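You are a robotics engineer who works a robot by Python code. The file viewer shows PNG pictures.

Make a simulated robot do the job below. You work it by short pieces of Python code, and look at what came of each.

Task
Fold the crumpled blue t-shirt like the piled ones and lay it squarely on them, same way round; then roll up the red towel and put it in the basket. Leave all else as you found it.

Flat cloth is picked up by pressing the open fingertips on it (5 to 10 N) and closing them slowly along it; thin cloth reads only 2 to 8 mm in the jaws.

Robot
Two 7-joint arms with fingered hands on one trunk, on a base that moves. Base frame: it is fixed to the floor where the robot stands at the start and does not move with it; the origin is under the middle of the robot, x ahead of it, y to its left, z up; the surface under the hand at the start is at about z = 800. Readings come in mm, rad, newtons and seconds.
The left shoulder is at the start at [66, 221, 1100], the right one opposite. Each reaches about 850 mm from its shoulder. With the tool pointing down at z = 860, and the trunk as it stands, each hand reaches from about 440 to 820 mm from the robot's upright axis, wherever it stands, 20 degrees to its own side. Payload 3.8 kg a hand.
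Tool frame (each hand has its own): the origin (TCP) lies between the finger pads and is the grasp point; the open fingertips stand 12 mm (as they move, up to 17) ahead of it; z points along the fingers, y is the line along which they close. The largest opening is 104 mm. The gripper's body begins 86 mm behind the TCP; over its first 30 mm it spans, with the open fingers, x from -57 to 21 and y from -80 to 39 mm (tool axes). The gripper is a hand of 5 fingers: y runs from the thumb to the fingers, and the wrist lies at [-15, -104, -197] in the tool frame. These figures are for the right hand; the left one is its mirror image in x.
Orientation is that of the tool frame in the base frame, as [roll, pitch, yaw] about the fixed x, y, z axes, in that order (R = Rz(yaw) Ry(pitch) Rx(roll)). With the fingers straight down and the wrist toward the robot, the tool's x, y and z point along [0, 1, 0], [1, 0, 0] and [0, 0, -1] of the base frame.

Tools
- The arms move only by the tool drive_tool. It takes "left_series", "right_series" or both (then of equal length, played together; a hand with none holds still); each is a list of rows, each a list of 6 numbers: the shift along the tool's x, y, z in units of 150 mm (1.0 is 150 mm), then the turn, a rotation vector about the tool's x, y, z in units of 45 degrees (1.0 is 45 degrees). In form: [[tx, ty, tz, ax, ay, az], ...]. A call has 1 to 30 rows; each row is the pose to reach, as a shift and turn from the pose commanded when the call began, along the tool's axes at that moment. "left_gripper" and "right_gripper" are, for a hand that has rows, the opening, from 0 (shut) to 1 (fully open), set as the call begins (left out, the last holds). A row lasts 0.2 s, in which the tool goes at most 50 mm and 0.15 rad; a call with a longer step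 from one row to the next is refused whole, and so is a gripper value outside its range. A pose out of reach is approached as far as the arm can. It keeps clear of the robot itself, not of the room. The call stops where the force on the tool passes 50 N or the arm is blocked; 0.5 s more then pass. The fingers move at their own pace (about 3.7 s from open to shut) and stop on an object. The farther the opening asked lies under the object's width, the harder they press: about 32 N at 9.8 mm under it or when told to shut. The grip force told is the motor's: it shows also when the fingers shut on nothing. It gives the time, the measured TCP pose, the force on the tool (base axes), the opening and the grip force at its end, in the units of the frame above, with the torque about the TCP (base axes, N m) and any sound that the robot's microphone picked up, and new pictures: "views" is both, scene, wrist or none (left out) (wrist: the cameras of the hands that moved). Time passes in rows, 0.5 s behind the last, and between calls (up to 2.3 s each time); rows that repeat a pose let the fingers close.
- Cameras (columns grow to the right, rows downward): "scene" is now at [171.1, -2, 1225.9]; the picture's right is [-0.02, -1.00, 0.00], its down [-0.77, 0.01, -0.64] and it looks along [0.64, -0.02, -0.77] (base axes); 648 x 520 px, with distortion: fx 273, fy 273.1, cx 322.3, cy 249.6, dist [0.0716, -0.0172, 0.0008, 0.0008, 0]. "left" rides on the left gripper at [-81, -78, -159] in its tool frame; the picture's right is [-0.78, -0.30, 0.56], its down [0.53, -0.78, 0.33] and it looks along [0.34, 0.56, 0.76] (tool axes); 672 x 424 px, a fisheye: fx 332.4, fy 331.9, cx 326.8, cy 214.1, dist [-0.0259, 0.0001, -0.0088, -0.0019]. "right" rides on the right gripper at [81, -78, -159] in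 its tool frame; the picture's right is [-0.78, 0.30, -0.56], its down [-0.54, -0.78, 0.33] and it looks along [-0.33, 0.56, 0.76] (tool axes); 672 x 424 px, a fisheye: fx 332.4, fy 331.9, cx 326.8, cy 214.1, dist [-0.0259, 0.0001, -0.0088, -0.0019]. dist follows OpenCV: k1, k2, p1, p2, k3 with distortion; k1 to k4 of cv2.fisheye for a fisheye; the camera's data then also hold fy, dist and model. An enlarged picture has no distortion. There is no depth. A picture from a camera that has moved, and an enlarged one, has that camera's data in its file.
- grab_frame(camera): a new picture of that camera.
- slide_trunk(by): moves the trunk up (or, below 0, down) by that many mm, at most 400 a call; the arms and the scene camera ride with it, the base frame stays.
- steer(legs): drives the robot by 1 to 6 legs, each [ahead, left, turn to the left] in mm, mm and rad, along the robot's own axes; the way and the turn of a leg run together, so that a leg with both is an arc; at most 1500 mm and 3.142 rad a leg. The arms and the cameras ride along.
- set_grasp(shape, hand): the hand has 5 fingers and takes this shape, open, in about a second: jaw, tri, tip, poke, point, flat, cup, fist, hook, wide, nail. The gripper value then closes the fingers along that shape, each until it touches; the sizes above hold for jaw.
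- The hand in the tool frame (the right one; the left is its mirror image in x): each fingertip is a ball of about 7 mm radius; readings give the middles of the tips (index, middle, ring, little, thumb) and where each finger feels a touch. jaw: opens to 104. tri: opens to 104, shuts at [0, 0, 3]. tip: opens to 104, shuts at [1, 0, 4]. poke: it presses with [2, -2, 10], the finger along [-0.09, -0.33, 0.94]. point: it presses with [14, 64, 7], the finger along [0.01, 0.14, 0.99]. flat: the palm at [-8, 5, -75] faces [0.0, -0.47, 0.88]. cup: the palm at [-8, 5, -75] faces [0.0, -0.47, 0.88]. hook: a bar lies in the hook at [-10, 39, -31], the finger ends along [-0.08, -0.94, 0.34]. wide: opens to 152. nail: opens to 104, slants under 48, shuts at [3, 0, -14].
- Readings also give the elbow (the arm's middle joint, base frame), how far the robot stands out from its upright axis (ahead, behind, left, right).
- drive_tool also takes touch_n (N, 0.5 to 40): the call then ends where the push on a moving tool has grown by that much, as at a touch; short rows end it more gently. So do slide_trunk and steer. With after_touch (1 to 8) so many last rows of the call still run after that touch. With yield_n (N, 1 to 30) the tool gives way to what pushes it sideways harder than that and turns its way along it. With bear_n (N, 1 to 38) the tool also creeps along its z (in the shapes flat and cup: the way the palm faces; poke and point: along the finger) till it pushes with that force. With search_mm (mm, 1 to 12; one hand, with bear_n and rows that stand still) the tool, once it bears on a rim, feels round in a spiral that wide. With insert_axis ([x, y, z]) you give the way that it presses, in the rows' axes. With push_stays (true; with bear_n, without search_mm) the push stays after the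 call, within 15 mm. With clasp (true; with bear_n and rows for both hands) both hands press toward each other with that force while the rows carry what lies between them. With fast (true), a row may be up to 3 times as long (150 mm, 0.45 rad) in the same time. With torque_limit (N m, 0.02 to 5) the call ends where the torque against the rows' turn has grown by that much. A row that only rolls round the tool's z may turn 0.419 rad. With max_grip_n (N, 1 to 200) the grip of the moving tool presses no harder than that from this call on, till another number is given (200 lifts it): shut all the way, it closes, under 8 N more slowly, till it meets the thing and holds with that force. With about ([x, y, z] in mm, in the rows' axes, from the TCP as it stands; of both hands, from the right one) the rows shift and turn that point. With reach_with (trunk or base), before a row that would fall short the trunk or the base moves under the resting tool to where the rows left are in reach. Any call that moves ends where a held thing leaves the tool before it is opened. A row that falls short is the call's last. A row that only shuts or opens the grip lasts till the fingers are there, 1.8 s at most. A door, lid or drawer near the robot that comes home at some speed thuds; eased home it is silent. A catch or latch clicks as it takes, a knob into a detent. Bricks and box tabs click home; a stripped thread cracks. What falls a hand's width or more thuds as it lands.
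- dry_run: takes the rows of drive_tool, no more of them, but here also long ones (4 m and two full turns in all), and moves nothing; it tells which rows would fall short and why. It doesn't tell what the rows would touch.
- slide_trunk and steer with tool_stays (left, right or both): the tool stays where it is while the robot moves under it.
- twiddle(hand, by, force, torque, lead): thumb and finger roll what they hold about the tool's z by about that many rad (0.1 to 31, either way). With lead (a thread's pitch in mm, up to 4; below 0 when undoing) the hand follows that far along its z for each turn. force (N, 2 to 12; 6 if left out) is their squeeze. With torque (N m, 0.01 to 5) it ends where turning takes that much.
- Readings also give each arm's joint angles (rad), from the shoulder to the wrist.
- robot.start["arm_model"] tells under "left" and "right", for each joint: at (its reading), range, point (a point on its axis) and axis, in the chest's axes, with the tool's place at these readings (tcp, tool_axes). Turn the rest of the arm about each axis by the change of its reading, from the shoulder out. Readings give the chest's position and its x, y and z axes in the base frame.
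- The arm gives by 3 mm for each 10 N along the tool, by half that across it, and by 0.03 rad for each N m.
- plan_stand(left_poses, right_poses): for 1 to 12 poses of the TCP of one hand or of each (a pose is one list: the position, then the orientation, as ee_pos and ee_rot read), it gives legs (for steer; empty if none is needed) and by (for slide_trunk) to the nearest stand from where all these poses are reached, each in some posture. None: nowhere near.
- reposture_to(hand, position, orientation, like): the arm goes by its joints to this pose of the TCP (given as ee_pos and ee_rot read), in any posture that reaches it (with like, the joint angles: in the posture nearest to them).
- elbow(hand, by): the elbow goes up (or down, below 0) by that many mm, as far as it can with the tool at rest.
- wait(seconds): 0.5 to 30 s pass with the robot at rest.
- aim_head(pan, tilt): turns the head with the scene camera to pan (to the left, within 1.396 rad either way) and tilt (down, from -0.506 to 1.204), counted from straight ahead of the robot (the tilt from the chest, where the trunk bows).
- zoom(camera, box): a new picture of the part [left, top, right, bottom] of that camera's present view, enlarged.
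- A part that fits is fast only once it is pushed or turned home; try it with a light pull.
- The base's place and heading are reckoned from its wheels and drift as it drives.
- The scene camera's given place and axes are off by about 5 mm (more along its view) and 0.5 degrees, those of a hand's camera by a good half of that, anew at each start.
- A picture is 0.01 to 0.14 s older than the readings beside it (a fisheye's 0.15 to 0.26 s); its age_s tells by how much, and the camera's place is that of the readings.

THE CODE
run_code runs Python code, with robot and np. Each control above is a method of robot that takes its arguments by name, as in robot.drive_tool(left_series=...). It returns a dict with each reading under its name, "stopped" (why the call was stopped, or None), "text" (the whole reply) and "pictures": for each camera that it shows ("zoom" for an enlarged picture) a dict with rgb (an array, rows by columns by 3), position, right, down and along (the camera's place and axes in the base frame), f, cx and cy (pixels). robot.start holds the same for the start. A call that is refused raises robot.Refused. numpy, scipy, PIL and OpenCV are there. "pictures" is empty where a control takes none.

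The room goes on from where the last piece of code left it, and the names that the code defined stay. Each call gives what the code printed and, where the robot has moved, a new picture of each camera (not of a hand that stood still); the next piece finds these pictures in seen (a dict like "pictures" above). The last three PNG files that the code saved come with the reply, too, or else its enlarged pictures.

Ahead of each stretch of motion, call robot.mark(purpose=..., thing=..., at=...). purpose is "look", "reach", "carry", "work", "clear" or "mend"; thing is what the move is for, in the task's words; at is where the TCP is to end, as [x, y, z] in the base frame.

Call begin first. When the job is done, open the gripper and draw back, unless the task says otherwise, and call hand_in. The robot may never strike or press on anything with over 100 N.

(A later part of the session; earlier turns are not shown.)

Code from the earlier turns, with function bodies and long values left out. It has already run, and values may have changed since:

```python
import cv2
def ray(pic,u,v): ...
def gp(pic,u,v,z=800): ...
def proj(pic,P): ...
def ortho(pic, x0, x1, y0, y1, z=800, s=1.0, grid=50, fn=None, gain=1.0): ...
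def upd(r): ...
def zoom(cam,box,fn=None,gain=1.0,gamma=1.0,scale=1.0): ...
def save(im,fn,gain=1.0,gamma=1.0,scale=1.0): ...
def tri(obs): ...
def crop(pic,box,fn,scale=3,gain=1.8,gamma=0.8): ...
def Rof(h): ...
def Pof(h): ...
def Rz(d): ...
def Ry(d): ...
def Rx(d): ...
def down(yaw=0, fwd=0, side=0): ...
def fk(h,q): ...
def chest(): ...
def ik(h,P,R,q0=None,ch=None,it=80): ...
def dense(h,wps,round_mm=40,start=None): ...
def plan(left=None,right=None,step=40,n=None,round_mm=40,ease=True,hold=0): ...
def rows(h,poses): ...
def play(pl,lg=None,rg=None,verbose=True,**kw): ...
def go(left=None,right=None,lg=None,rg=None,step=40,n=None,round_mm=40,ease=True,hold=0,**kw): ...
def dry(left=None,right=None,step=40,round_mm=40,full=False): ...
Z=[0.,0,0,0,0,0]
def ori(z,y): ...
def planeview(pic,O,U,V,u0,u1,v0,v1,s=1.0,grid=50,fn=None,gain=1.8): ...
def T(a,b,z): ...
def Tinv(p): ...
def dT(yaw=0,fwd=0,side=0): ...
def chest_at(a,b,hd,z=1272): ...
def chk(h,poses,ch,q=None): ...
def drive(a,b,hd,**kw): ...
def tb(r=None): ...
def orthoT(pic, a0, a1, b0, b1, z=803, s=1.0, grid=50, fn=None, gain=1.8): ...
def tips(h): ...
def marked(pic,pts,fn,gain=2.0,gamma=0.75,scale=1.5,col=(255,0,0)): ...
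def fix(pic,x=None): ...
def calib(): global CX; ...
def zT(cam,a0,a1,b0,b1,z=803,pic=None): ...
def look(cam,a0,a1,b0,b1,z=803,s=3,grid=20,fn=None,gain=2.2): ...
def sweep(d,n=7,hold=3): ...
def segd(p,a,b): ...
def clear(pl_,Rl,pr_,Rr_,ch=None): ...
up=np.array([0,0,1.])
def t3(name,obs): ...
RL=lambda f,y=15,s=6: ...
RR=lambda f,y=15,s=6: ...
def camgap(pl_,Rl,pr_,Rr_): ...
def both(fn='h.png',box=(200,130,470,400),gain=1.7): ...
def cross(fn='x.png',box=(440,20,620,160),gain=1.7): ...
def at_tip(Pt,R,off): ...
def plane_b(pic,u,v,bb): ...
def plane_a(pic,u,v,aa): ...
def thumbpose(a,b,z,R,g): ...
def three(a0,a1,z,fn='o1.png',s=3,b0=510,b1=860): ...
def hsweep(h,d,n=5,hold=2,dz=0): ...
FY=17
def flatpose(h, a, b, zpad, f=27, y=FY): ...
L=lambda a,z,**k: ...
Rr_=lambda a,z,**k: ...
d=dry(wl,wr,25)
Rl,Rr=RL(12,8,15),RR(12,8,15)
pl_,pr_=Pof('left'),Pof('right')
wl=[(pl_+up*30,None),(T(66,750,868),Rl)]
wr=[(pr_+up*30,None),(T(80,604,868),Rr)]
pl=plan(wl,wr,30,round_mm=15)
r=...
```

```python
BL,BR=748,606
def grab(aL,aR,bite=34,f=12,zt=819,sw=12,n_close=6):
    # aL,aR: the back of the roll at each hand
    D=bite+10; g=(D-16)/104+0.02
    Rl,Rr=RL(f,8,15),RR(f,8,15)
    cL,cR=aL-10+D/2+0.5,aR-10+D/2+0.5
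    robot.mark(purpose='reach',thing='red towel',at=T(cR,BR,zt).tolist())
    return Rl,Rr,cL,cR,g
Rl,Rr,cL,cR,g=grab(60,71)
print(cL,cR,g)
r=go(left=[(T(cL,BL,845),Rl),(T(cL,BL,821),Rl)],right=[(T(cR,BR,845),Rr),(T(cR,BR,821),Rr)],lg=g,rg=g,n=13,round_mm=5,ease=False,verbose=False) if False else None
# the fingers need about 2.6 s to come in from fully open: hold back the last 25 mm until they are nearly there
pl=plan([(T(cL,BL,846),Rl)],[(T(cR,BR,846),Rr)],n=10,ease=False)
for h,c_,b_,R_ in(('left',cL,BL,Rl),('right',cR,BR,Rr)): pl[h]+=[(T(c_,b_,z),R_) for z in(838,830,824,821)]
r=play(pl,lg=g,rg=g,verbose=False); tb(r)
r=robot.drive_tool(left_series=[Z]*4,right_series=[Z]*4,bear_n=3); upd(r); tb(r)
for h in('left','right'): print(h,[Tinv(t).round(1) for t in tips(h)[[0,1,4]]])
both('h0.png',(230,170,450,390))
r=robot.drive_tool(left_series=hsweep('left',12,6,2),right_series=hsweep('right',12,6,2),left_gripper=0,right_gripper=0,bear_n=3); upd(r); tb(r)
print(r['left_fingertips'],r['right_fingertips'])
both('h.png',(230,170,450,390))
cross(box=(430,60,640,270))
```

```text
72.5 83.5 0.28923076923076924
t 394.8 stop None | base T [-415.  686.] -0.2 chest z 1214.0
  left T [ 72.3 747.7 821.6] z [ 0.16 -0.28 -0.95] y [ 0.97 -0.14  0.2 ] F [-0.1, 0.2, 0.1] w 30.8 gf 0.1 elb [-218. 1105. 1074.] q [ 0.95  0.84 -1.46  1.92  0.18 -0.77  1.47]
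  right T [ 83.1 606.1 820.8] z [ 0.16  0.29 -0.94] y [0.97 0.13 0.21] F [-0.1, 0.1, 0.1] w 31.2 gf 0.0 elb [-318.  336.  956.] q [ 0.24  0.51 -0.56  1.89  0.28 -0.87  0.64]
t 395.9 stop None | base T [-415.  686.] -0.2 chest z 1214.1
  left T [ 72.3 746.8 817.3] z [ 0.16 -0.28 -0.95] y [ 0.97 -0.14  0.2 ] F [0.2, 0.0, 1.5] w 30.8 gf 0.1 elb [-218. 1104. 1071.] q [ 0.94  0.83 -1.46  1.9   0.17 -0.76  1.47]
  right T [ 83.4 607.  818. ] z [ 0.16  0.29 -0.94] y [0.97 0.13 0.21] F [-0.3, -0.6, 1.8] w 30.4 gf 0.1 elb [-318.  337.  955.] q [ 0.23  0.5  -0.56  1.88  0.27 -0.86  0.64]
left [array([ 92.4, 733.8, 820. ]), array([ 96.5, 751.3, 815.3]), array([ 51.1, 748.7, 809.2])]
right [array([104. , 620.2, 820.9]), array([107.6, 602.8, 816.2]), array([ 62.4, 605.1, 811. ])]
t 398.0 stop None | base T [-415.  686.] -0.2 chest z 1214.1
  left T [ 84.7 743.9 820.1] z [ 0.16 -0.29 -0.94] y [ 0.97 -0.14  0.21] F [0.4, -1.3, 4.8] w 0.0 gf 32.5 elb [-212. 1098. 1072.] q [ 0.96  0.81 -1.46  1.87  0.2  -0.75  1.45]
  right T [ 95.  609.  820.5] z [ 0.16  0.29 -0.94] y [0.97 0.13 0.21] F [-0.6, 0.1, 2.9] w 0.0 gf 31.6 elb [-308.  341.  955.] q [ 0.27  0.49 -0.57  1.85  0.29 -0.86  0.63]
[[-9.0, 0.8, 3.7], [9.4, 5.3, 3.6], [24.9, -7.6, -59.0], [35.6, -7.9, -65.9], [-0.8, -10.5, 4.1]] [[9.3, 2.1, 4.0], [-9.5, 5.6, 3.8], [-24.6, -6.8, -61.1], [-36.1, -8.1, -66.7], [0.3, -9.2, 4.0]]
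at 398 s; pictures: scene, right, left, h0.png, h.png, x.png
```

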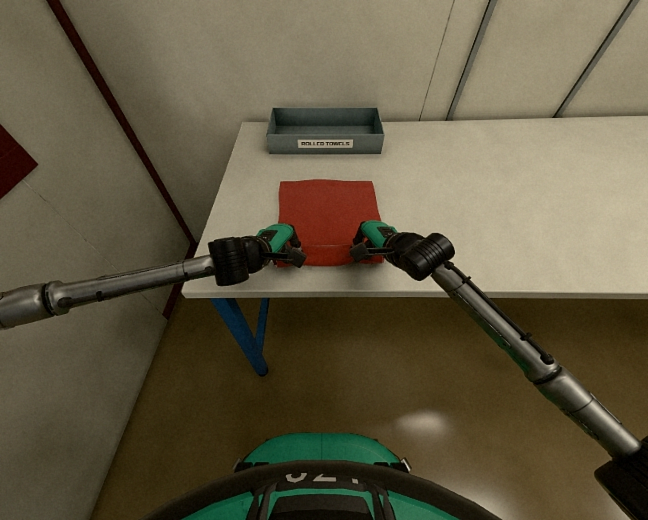

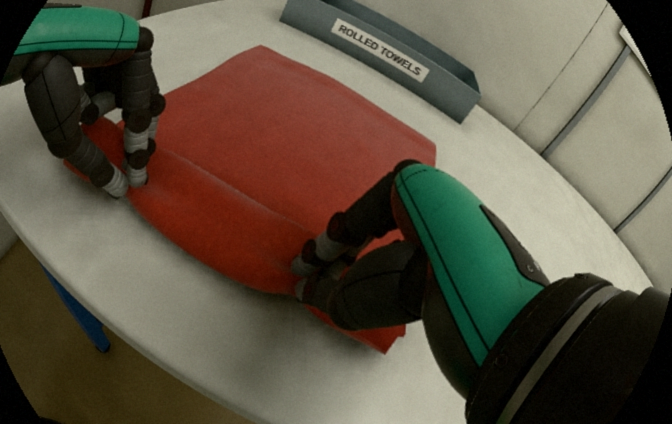

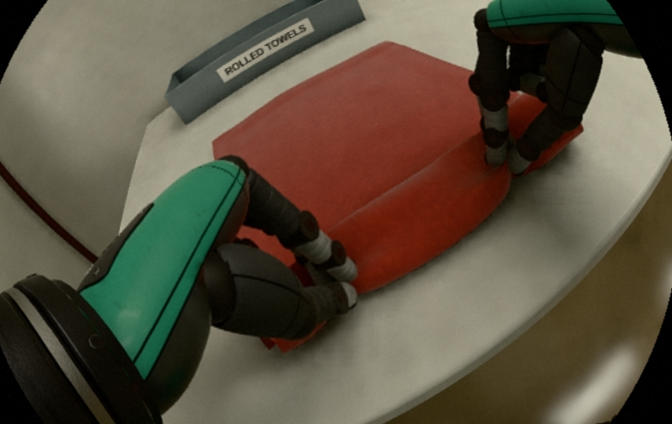

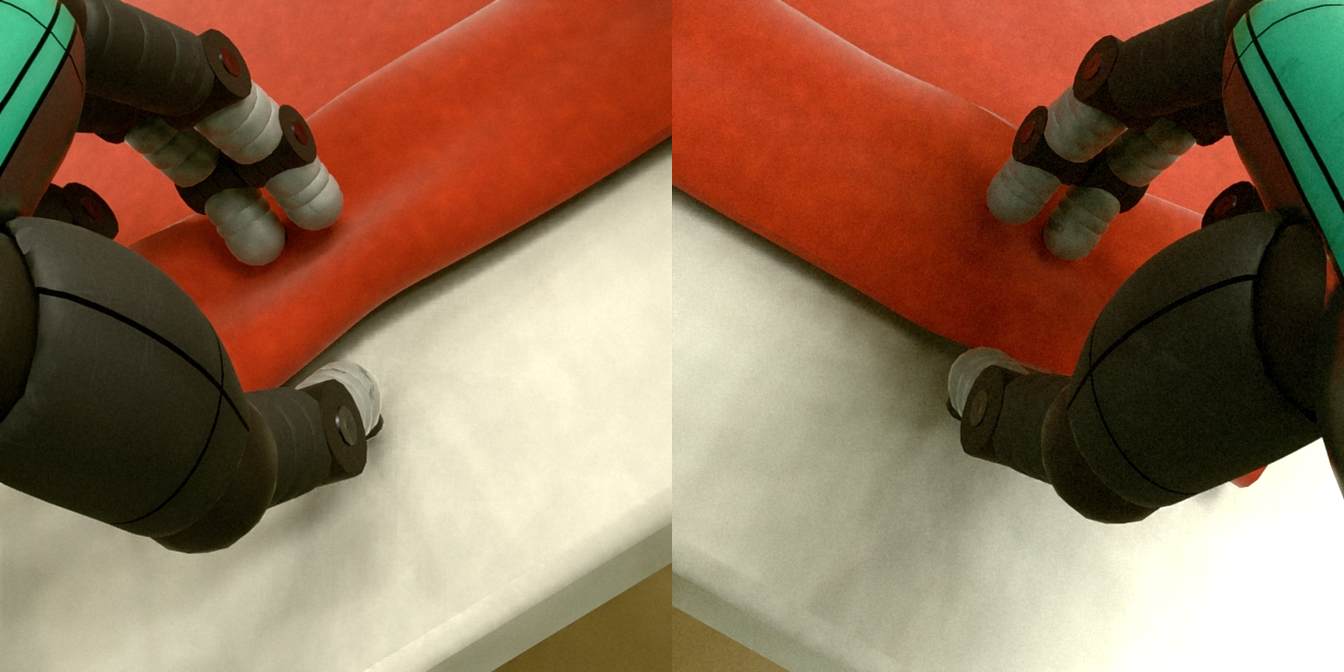

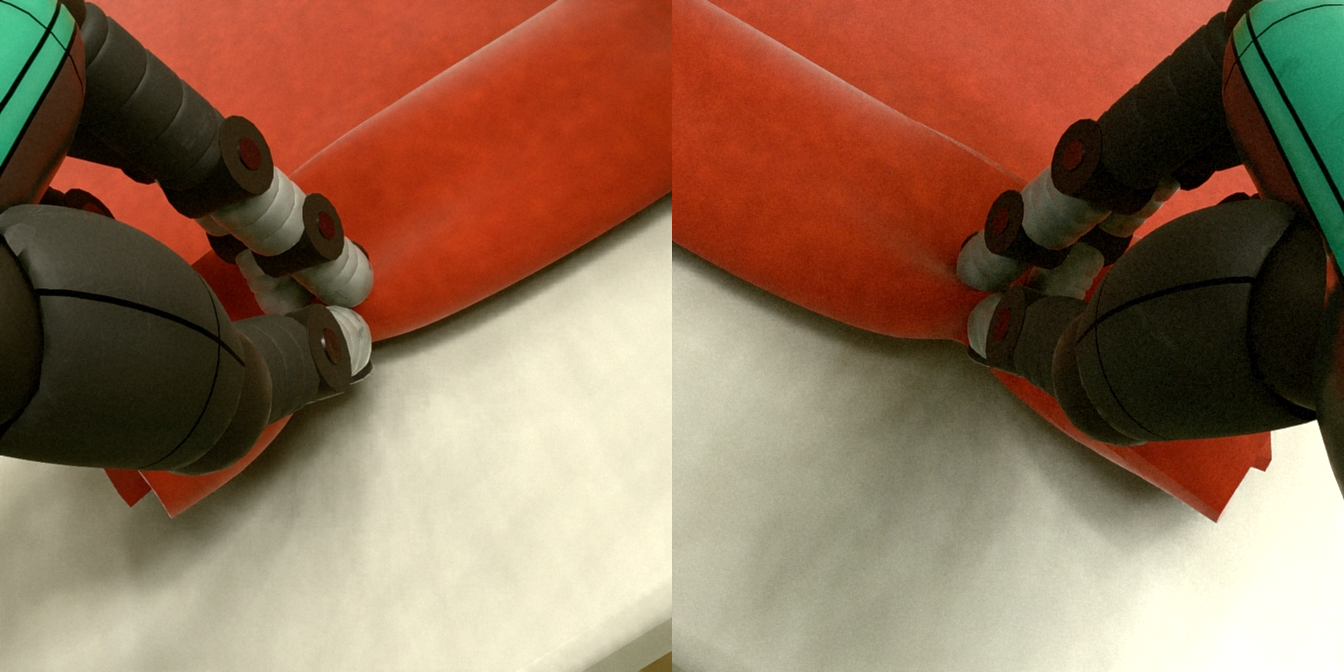

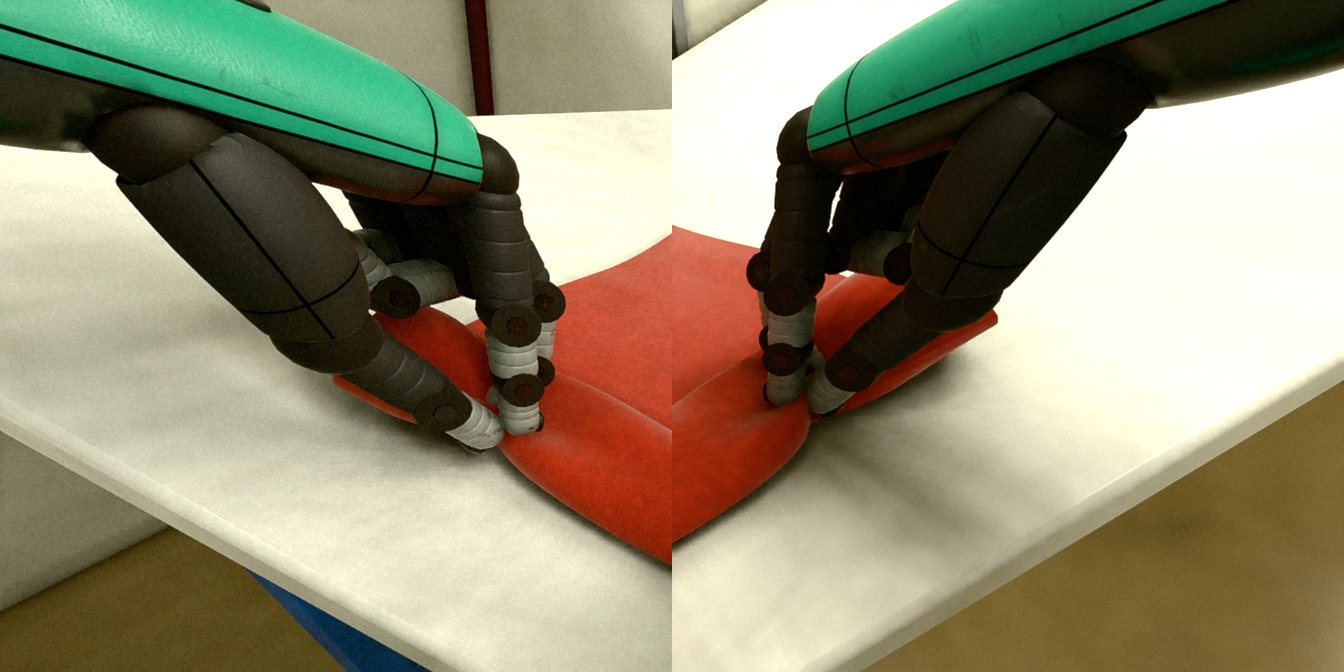

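```python
def flip(endL,endR,ztop,zend,fend=-26):
    pL,pR=Tinv(Pof('left')),Tinv(Pof('right'))
    W={}
    for h,p,e,b_,RF in(('left',pL,endL,BL,RL),('right',pR,endR,BR,RR)):
        w=[]
        for th,f,y,s in[(25,6,6,16),(55,-4,4,18),(90,-14,2,20),(125,-21,0,21),(155,fend,0,21),(180,fend,0,21)]:
            t=np.radians(th); u=(1-np.cos(t))/2
            zb=p[2]+(zend-p[2])*u
            w.append((T(p[0]+(e-p[0])*u,p[1]+(b_-p[1])*min(1,u*2),zb+(ztop-(p[2]+zend)/2)*np.sin(t)),RF(f,y,s)))
        W[h]=w
    d=dry(W['left'],W['right'],25)
    if 'every row is in reach' not in d['text']: print(d['text']); return None
    robot.mark(purpose='work',thing='red towel',at=T(endR,BR,zend).tolist())
    r=go(left=W['left'],right=W['right'],step=17,round_mm=6,verbose=False); tb(r); return r
r=flip(166,175,860,834)
c=zoom('scene',[250,190,400,280],'c.png',gain=1.8,scale=1.9)
both('h.png',(230,170,450,390))
cross(box=(430,90,650,310))
```

```text
dry 12 rows: every row is in reach
left fingertips at the last pose, as now bent (base frame): [[408.0, 348.0, 831.0], [407.0, 364.0, 823.0], [418.0, 403.0, 876.0], [417.0, 415.0, 878.0], [396.0, 355.0, 833.0]]
right fingertips at the last pose, as now bent (base frame): [[425.0, 225.0, 830.0], [427.0, 208.0, 823.0], [441.0, 170.0, 878.0], [442.0, 158.0, 880.0], [414.0, 215.0, 832.0]]
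t 401.8 stop None | base T [-415.  686.] -0.2 chest z 1212.9
  left T [166.  749.5 832.1] z [-0.41 -0.36 -0.84] y [ 0.9   0.   -0.44] F [0.6, -0.4, 0.5] w 0.0 gf 31.1 elb [-127.  999. 1104.] q [ 1.24  0.42 -1.38  1.05  1.36 -1.06  0.78]
  right T [175.3 606.  832. ] z [-0.41  0.35 -0.84] y [ 0.9   0.   -0.44] F [-0.3, 0.5, 0.1] w 0.0 gf 32.7 elb [-155.  428. 1029.] q [ 0.89  0.18 -0.53  1.    0.7  -1.38  0.51]
at 402 s; pictures: scene, right, left, c.png, h.png, x.png
```

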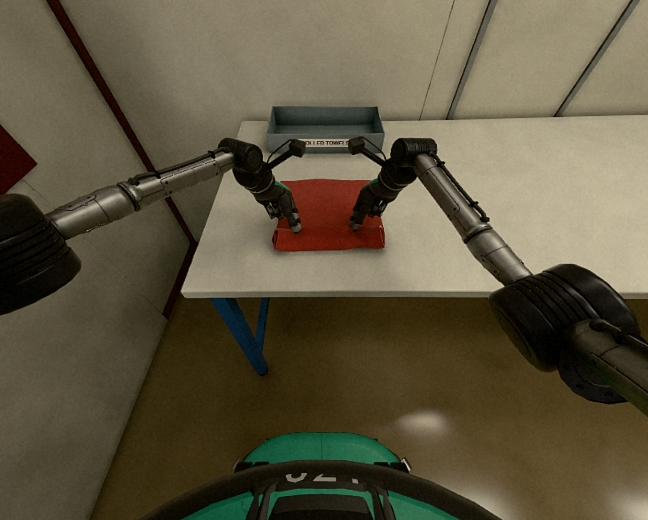

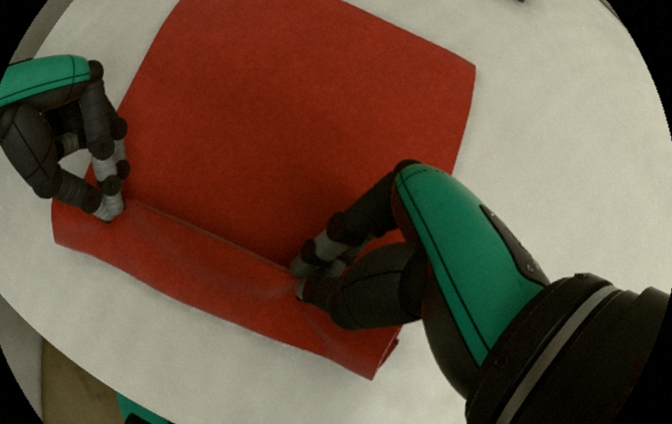

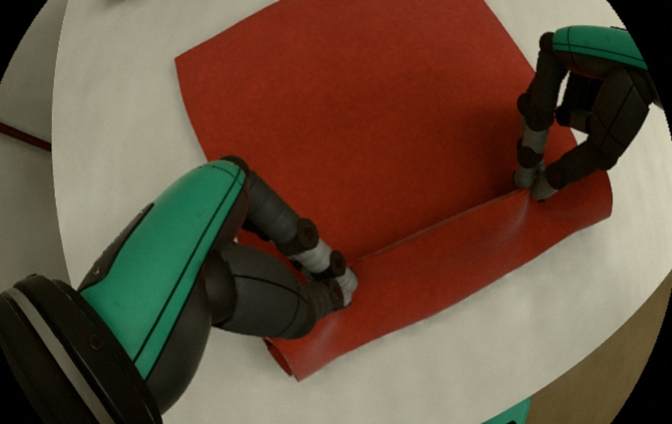

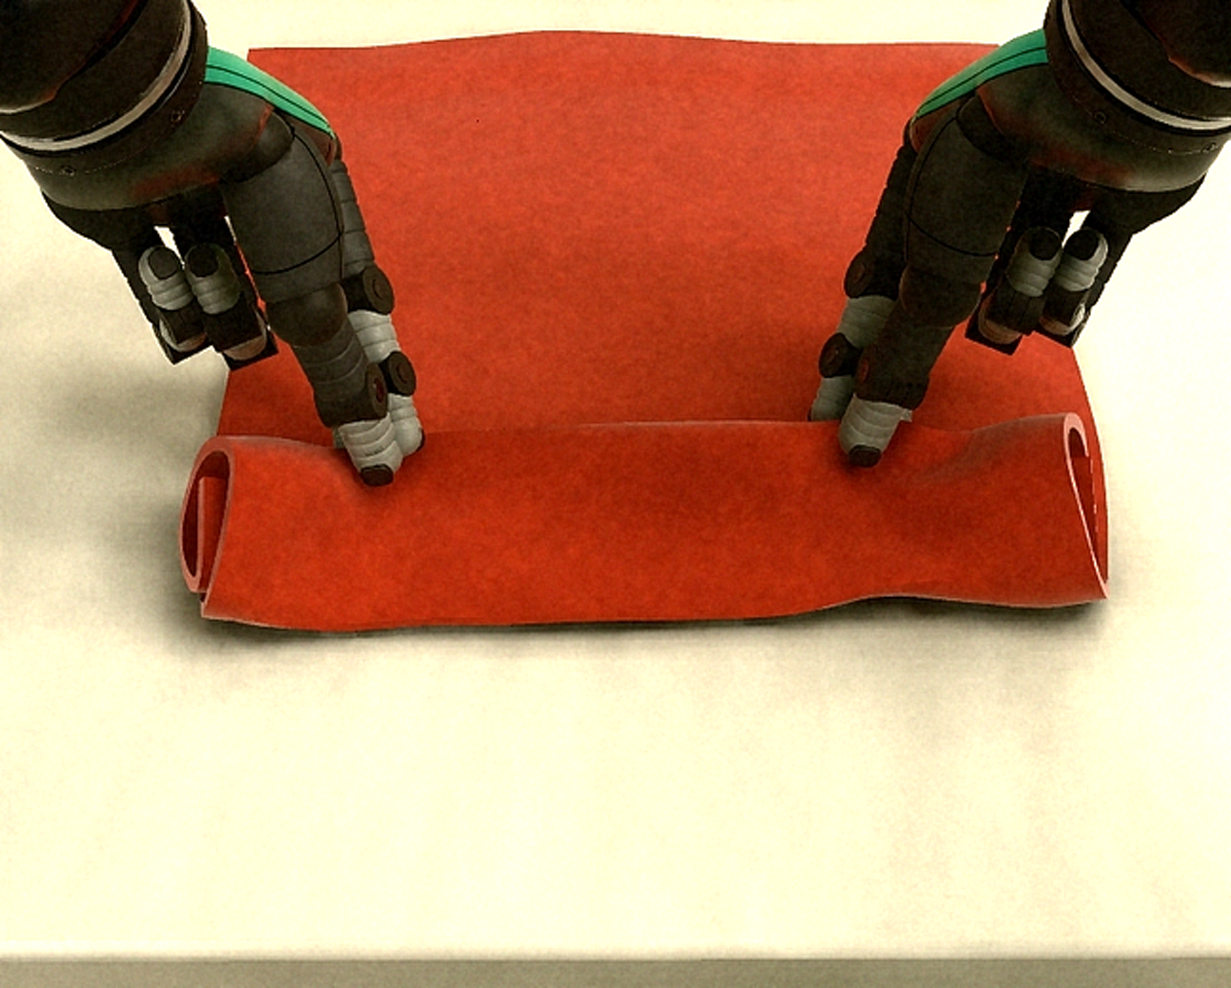

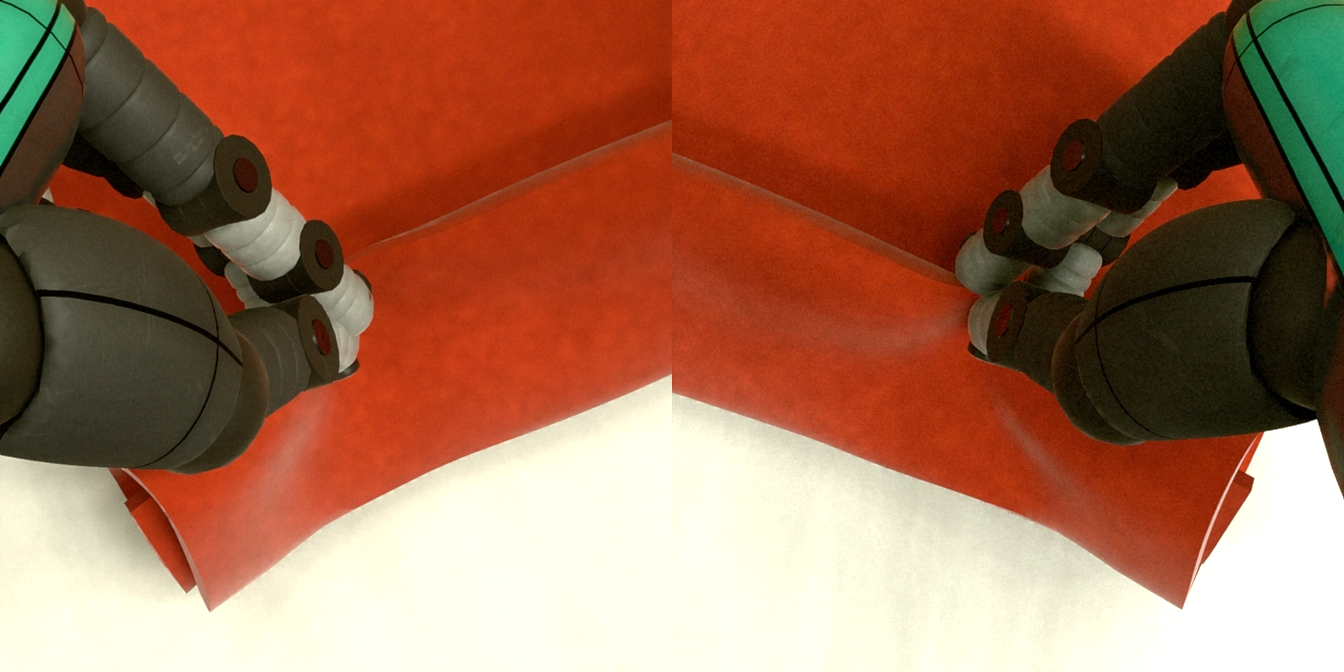

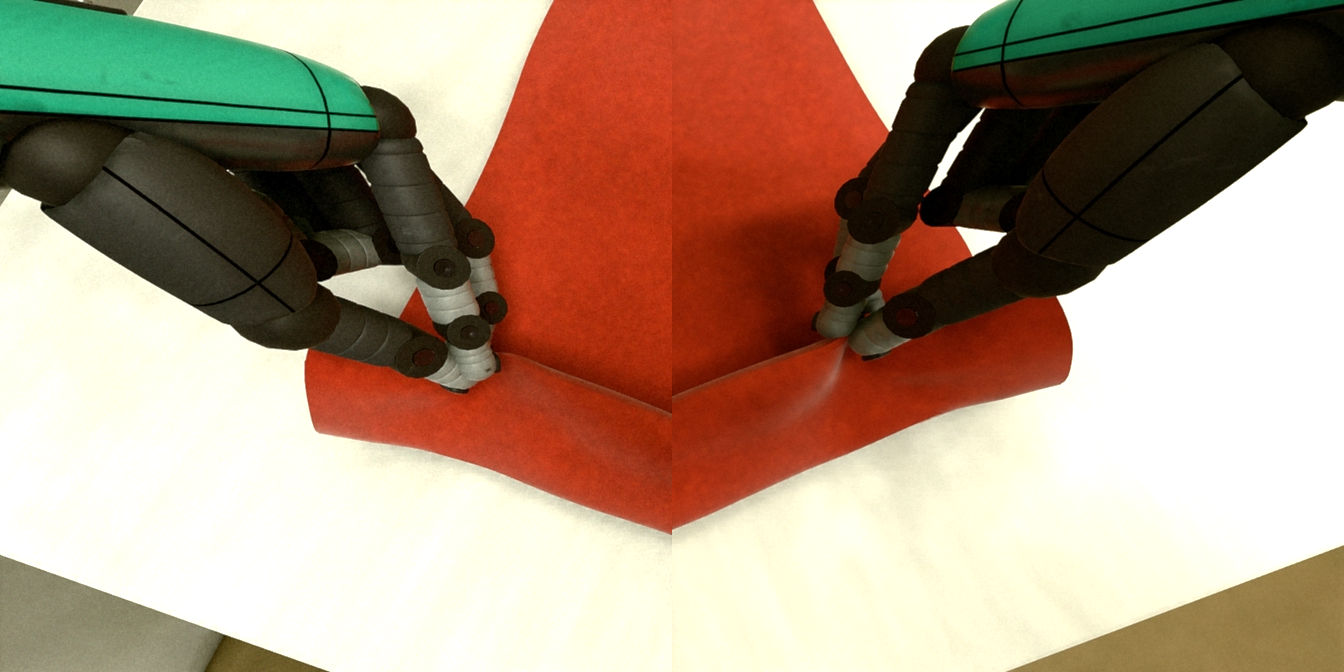

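```python
def release(aL,aR,z,g=0.3,f=14):
    robot.mark(purpose='reach',thing='red towel',at=T(aR,BR,z).tolist())
    pl_,pr_=Pof('left'),Pof('right'); fw=T(1,0,0)-T(0,0,0)
    pl=plan([(pl_+fw*4+up*24,RL(-18,2,19)),(T(aL,BL,z),RL(f,8,16))],[(pr_+fw*4+up*24,RR(-18,2,19)),(T(aR,BR,z),RR(f,8,16))],26,round_mm=10)
    for h,p in(('left',pl_),('right',pr_)): pl[h]=[(p+fw*k+up*k*0.5,Rof(h)) for k in(1,2,3)]+[(q+fw*3*(1-i/len(pl[h]))+up*1.5*(1-i/len(pl[h])),R) for i,(q,R) in enumerate(pl[h])]
    print(min(round(camgap(a[0],a[1],b[0],b[1])) for a,b in zip(pl['left'],pl['right'])))
    r=play(pl,lg=g,rg=g,verbose=False); tb(r); return r
r=release(122,134,862)
r=drive(-290,678,0,tool_stays='both')
three(80,240,815)
c=zoom('scene',[240,210,410,330],'c.png',gain=1.8,scale=1.9)
```

```text
96
t 405.1 stop None | base T [-415.  686.] -0.2 chest z 1213.2
  left T [121.5 748.1 861.7] z [ 0.19 -0.3  -0.93] y [ 0.96 -0.14  0.24] F [0.0, 0.0, -0.2] w 31.9 gf 0.0 elb [-199. 1098. 1089.] q [ 1.05  0.81 -1.44  1.84  0.32 -0.73  1.38]
  right T [134.1 605.4 862.2] z [ 0.19  0.3  -0.93] y [0.96 0.14 0.24] F [-0.3, -0.5, 0.0] w 31.9 gf 0.2 elb [-277.  347.  963.] q [ 0.39  0.47 -0.54  1.8   0.38 -0.9   0.57]
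t 408.6 stop None | base T [-292.  682.] -0.1 chest z 1213.9
  left T [123.5 745.9 861.1] z [ 0.19 -0.3  -0.93] y [ 0.96 -0.13  0.24] F [0.2, 0.0, 0.0] w 31.9 gf 0.1 elb [-133. 1132. 1086.] q [ 0.85  1.02 -1.43  2.26  0.04 -0.9   1.56]
  right T [135.2 604.  861.7] z [ 0.19  0.31 -0.93] y [0.96 0.13 0.24] F [-0.1, -0.4, -0.4] w 31.9 gf 0.0 elb [-249.  309.  957.] q [ 0.01  0.58 -0.49  2.23  0.17 -0.95  0.72]
at 409 s; pictures: scene, right, left, o1.png, c.png
```

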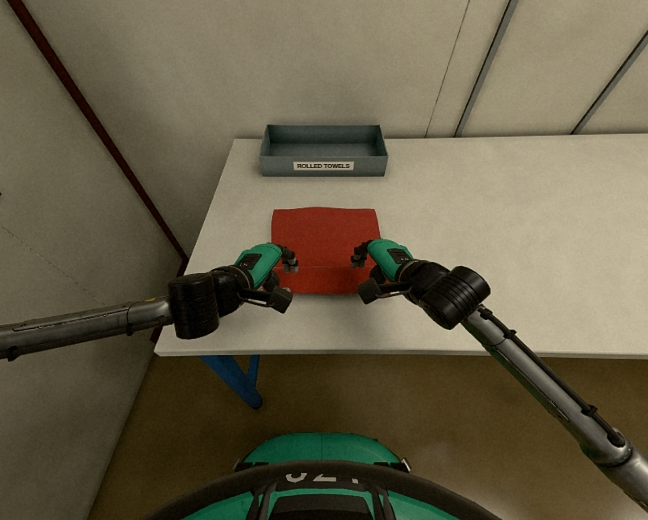

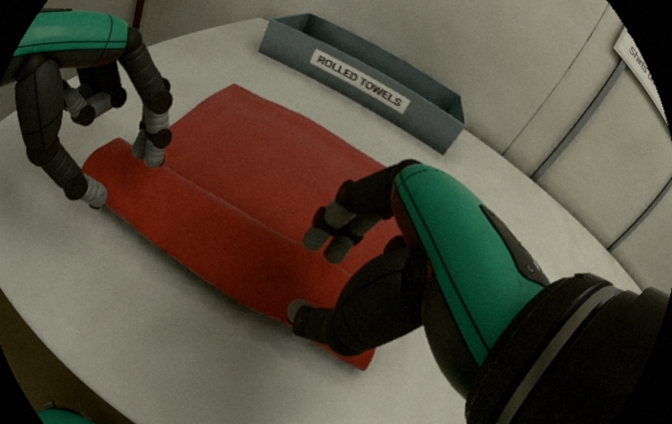

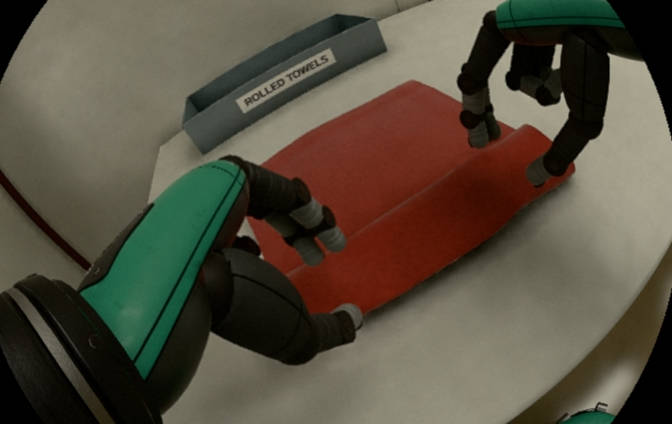

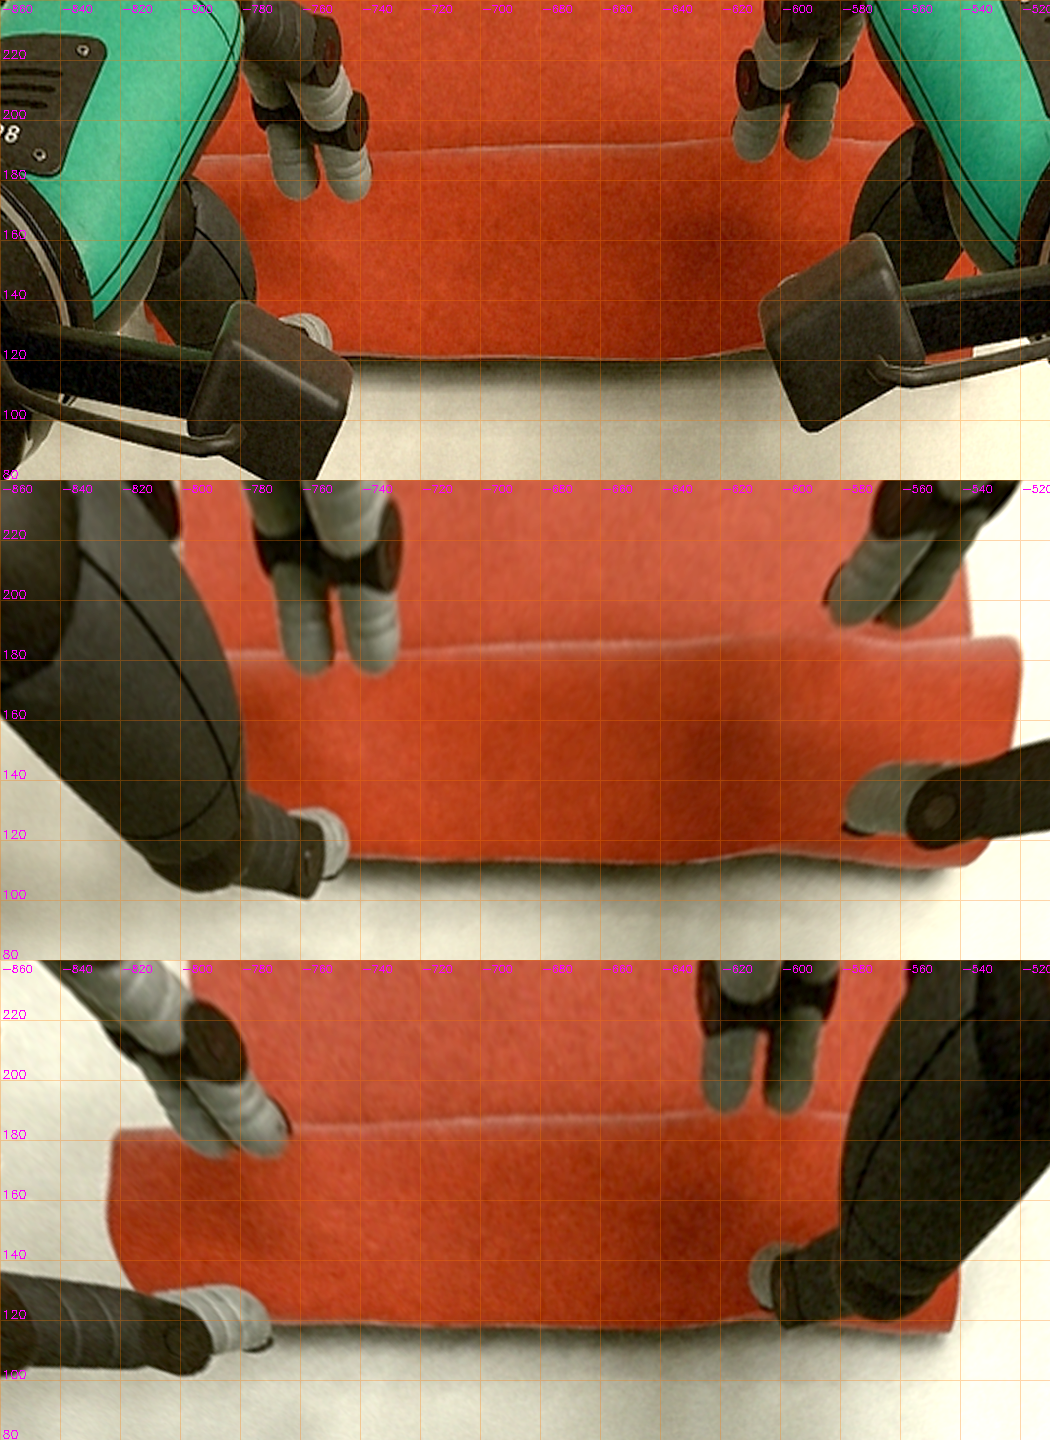

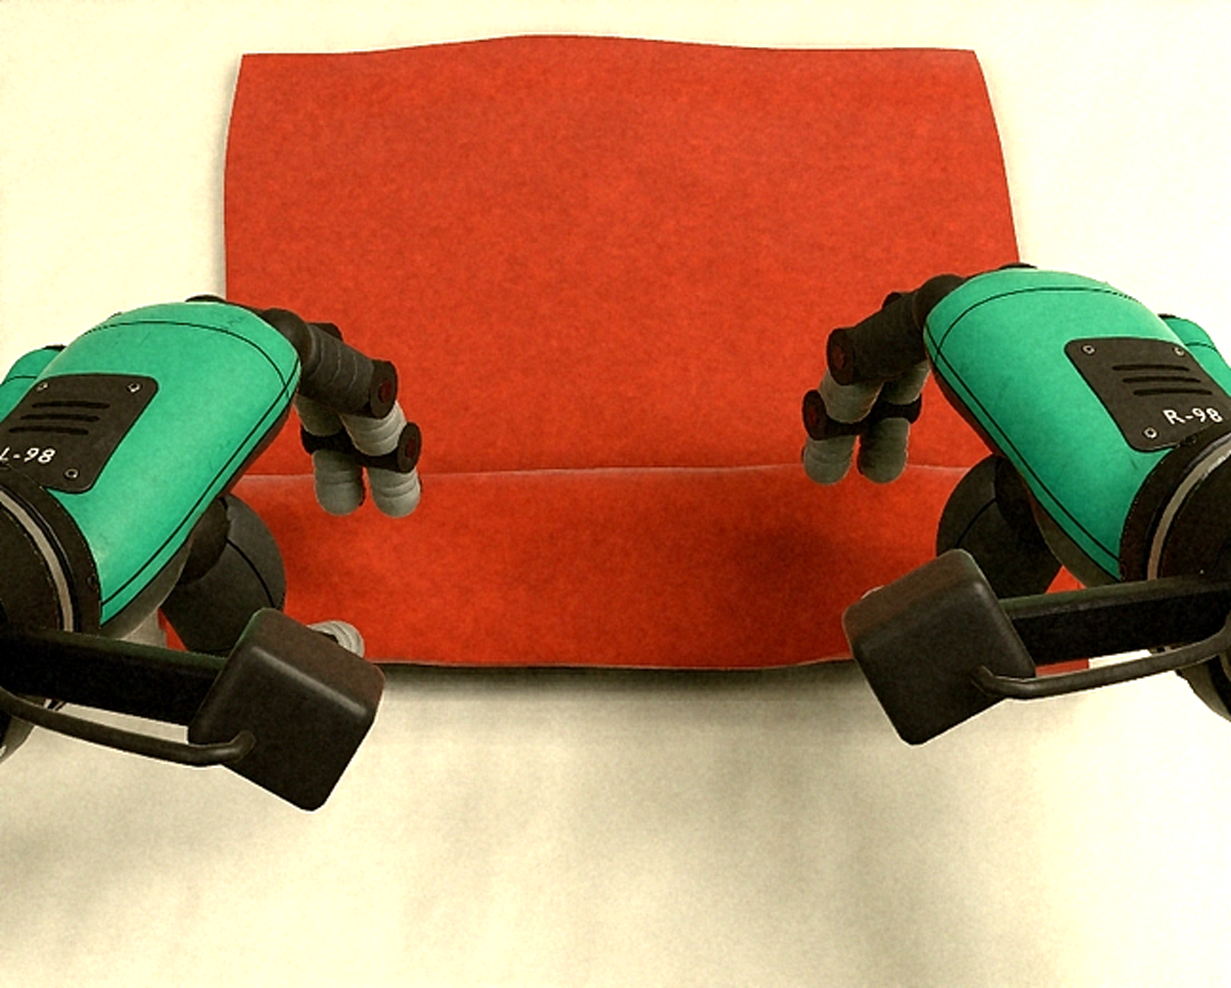

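```python
def rawortho(pic,a0,a1,b0,b1,z,s=2):
    A,B=np.meshgrid(np.arange(a1,a0,-1/s),np.arange(b1,b0,-1/s),indexing='ij')
    P=T(0,0,z)[None]+A.reshape(-1,1)*(T(1,0,0)-T(0,0,0))+B.reshape(-1,1)*(T(0,1,0)-T(0,0,0))
    uv=proj(pic,P).astype(np.float32)
    g=pic['rgb'][...,0].astype(np.float32)
    return cv2.remap(g,uv[:,0].reshape(A.shape),uv[:,1].reshape(A.shape),cv2.INTER_LINEAR)
def hp(x): x=np.log(x+5); return cv2.GaussianBlur(x,(0,0),1.5)-cv2.GaussianBlur(x,(0,0),8)
def stereo(a0,a1,b0,b1,z):
    ps=[zT(c,a0-15,a1+15,b0-25,b1+25,z) for c in('left','right')]
    A=hp(rawortho(ps[0],a0-10,a1+10,b0-10,b1+10,z))[20:-20,20:-20]; B=hp(rawortho(ps[1],a0-15,a1+15,b0-25,b1+25,z))
    m=cv2.matchTemplate(B,A,cv2.TM_CCOEFF_NORMED); _,mx,_,loc=cv2.minMaxLoc(m)
    return round(mx,2),15-loc[1]/2,25-loc[0]/2
cl,cr=[Tinv(Pof(h)+Rof(h)@np.array([s*81,-78,-159.])) for h,s in(('left',-1),('right',1))]; print(cl,cr)
print('flat',stereo(205,245,650,705,803))
for a0 in(124,136,148,160): print(a0,stereo(a0,a0+16,645,710,825))
```

```text
[   1.83568659  728.27539245 1012.14156668] [  13.91204454  621.14646445 1013.09008123]
flat (0.92, 3.0, 4.5)
124 (0.85, 4.5, 1.5)
136 (0.85, 4.0, 2.5)
148 (0.78, 3.5, 4.0)
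160 (0.85, 3.5, 4.5)
at 409 s; pictures: 650_zoom.png, 652_zoom.png, 654_zoom.png
```

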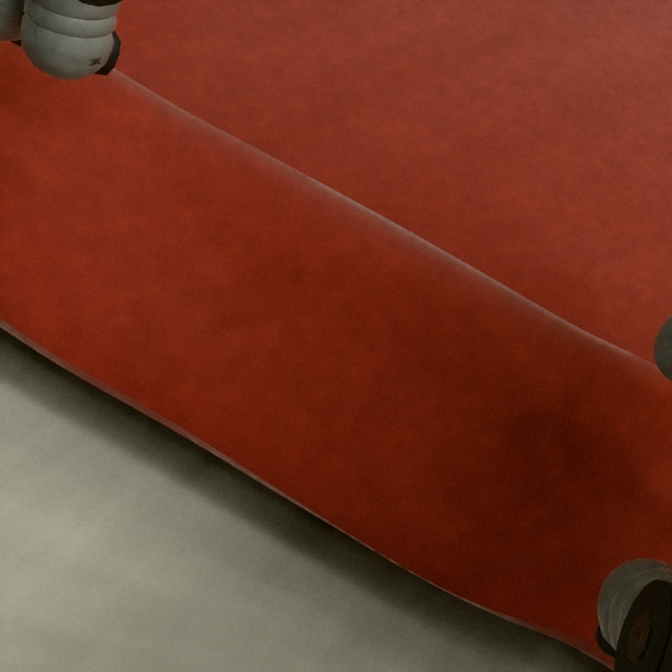

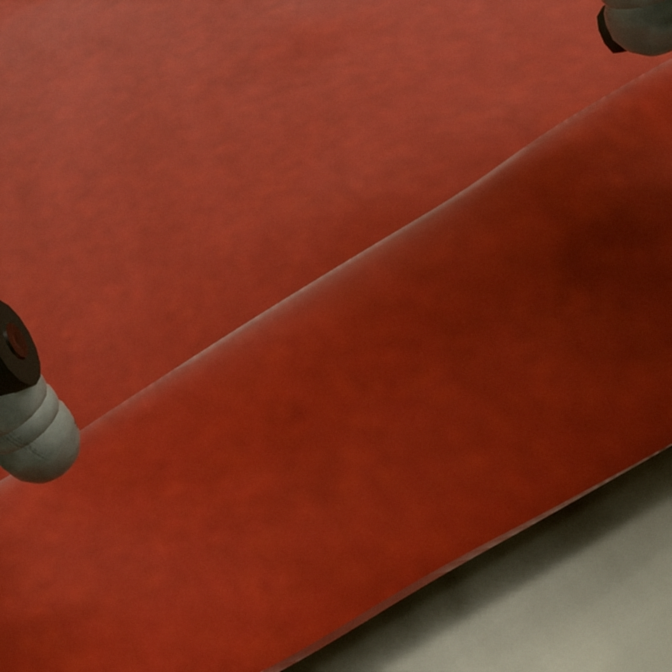

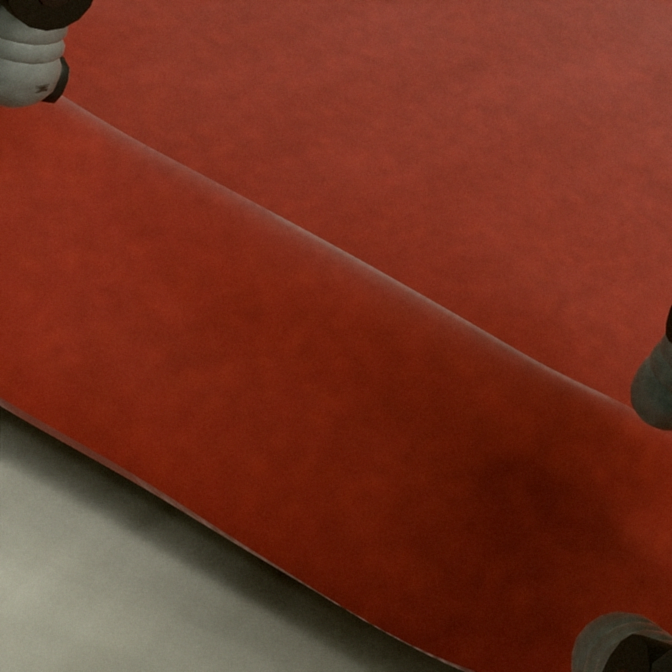

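```python
def nip(cL,cR,f,g,zs,sw,n=6,pre=None,bear=3,y=8,s=15):
    Rl,Rr=RL(f,y,s),RR(f,y,s)
    wl=[(T(cL,BL,zs+22),Rl),(T(cL,BL,zs),Rl)]; wr=[(T(cR,BR,zs+22),Rr),(T(cR,BR,zs),Rr)]
    pl=plan(wl,wr,20,round_mm=8)
    print('cam gap',min(round(camgap(a[0],a[1],b[0],b[1])) for a,b in zip(pl['left'],pl['right'])))
    r=play(pl,lg=g,rg=g,verbose=False)
    r=robot.drive_tool(left_series=[Z]*4,right_series=[Z]*4,bear_n=bear); upd(r); tb(r)
    for h in('left','right'): print(h,[Tinv(t).round(1) for t in tips(h)[[0,1,4]]])
    both('h0.png',(230,170,450,390))
    return r
def shut(sw,n=6,bear=3):
    r=robot.drive_tool(left_series=hsweep('left',sw,n,2),right_series=hsweep('right',sw,n,2),left_gripper=0,right_gripper=0,bear_n=bear); upd(r); tb(r)
    print(r['left_fingertips'],r['right_fingertips']); return r
robot.mark(purpose='mend',thing='red towel',at=T(176,BR,822).tolist())
r=nip(170,176,-7,0.27,826,0,y=5,s=18)
cross(box=(430,80,650,300))
```

```text
cam gap 96
t 412.1 stop None | base T [-292.  682.] -0.1 chest z 1213.9
  left T [169.  746.5 821.9] z [-0.15 -0.3  -0.94] y [ 0.99 -0.09 -0.13] F [0.4, 0.6, 0.4] w 27.0 gf 0.1 elb [ -83. 1097. 1086.] q [ 1.02  0.84 -1.42  1.9   0.71 -0.9   1.25]
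  right T [175.8 607.  822.5] z [-0.14  0.3  -0.95] y [ 0.99  0.09 -0.12] F [-0.2, -0.3, 0.7] w 29.3 gf 0.1 elb [-169.  348.  953.] q [ 0.31  0.43 -0.52  1.89  0.45 -1.25  0.66]
left [array([188.3, 734.8, 819.4]), array([189.1, 752.2, 813.2]), array([146.7, 747.6, 822.3])]
right [array([195.5, 618.8, 819. ]), array([197.2, 601.3, 813.4]), array([153.8, 606.5, 821.7])]
at 412 s; pictures: scene, right, left, h0.png, x.png
```

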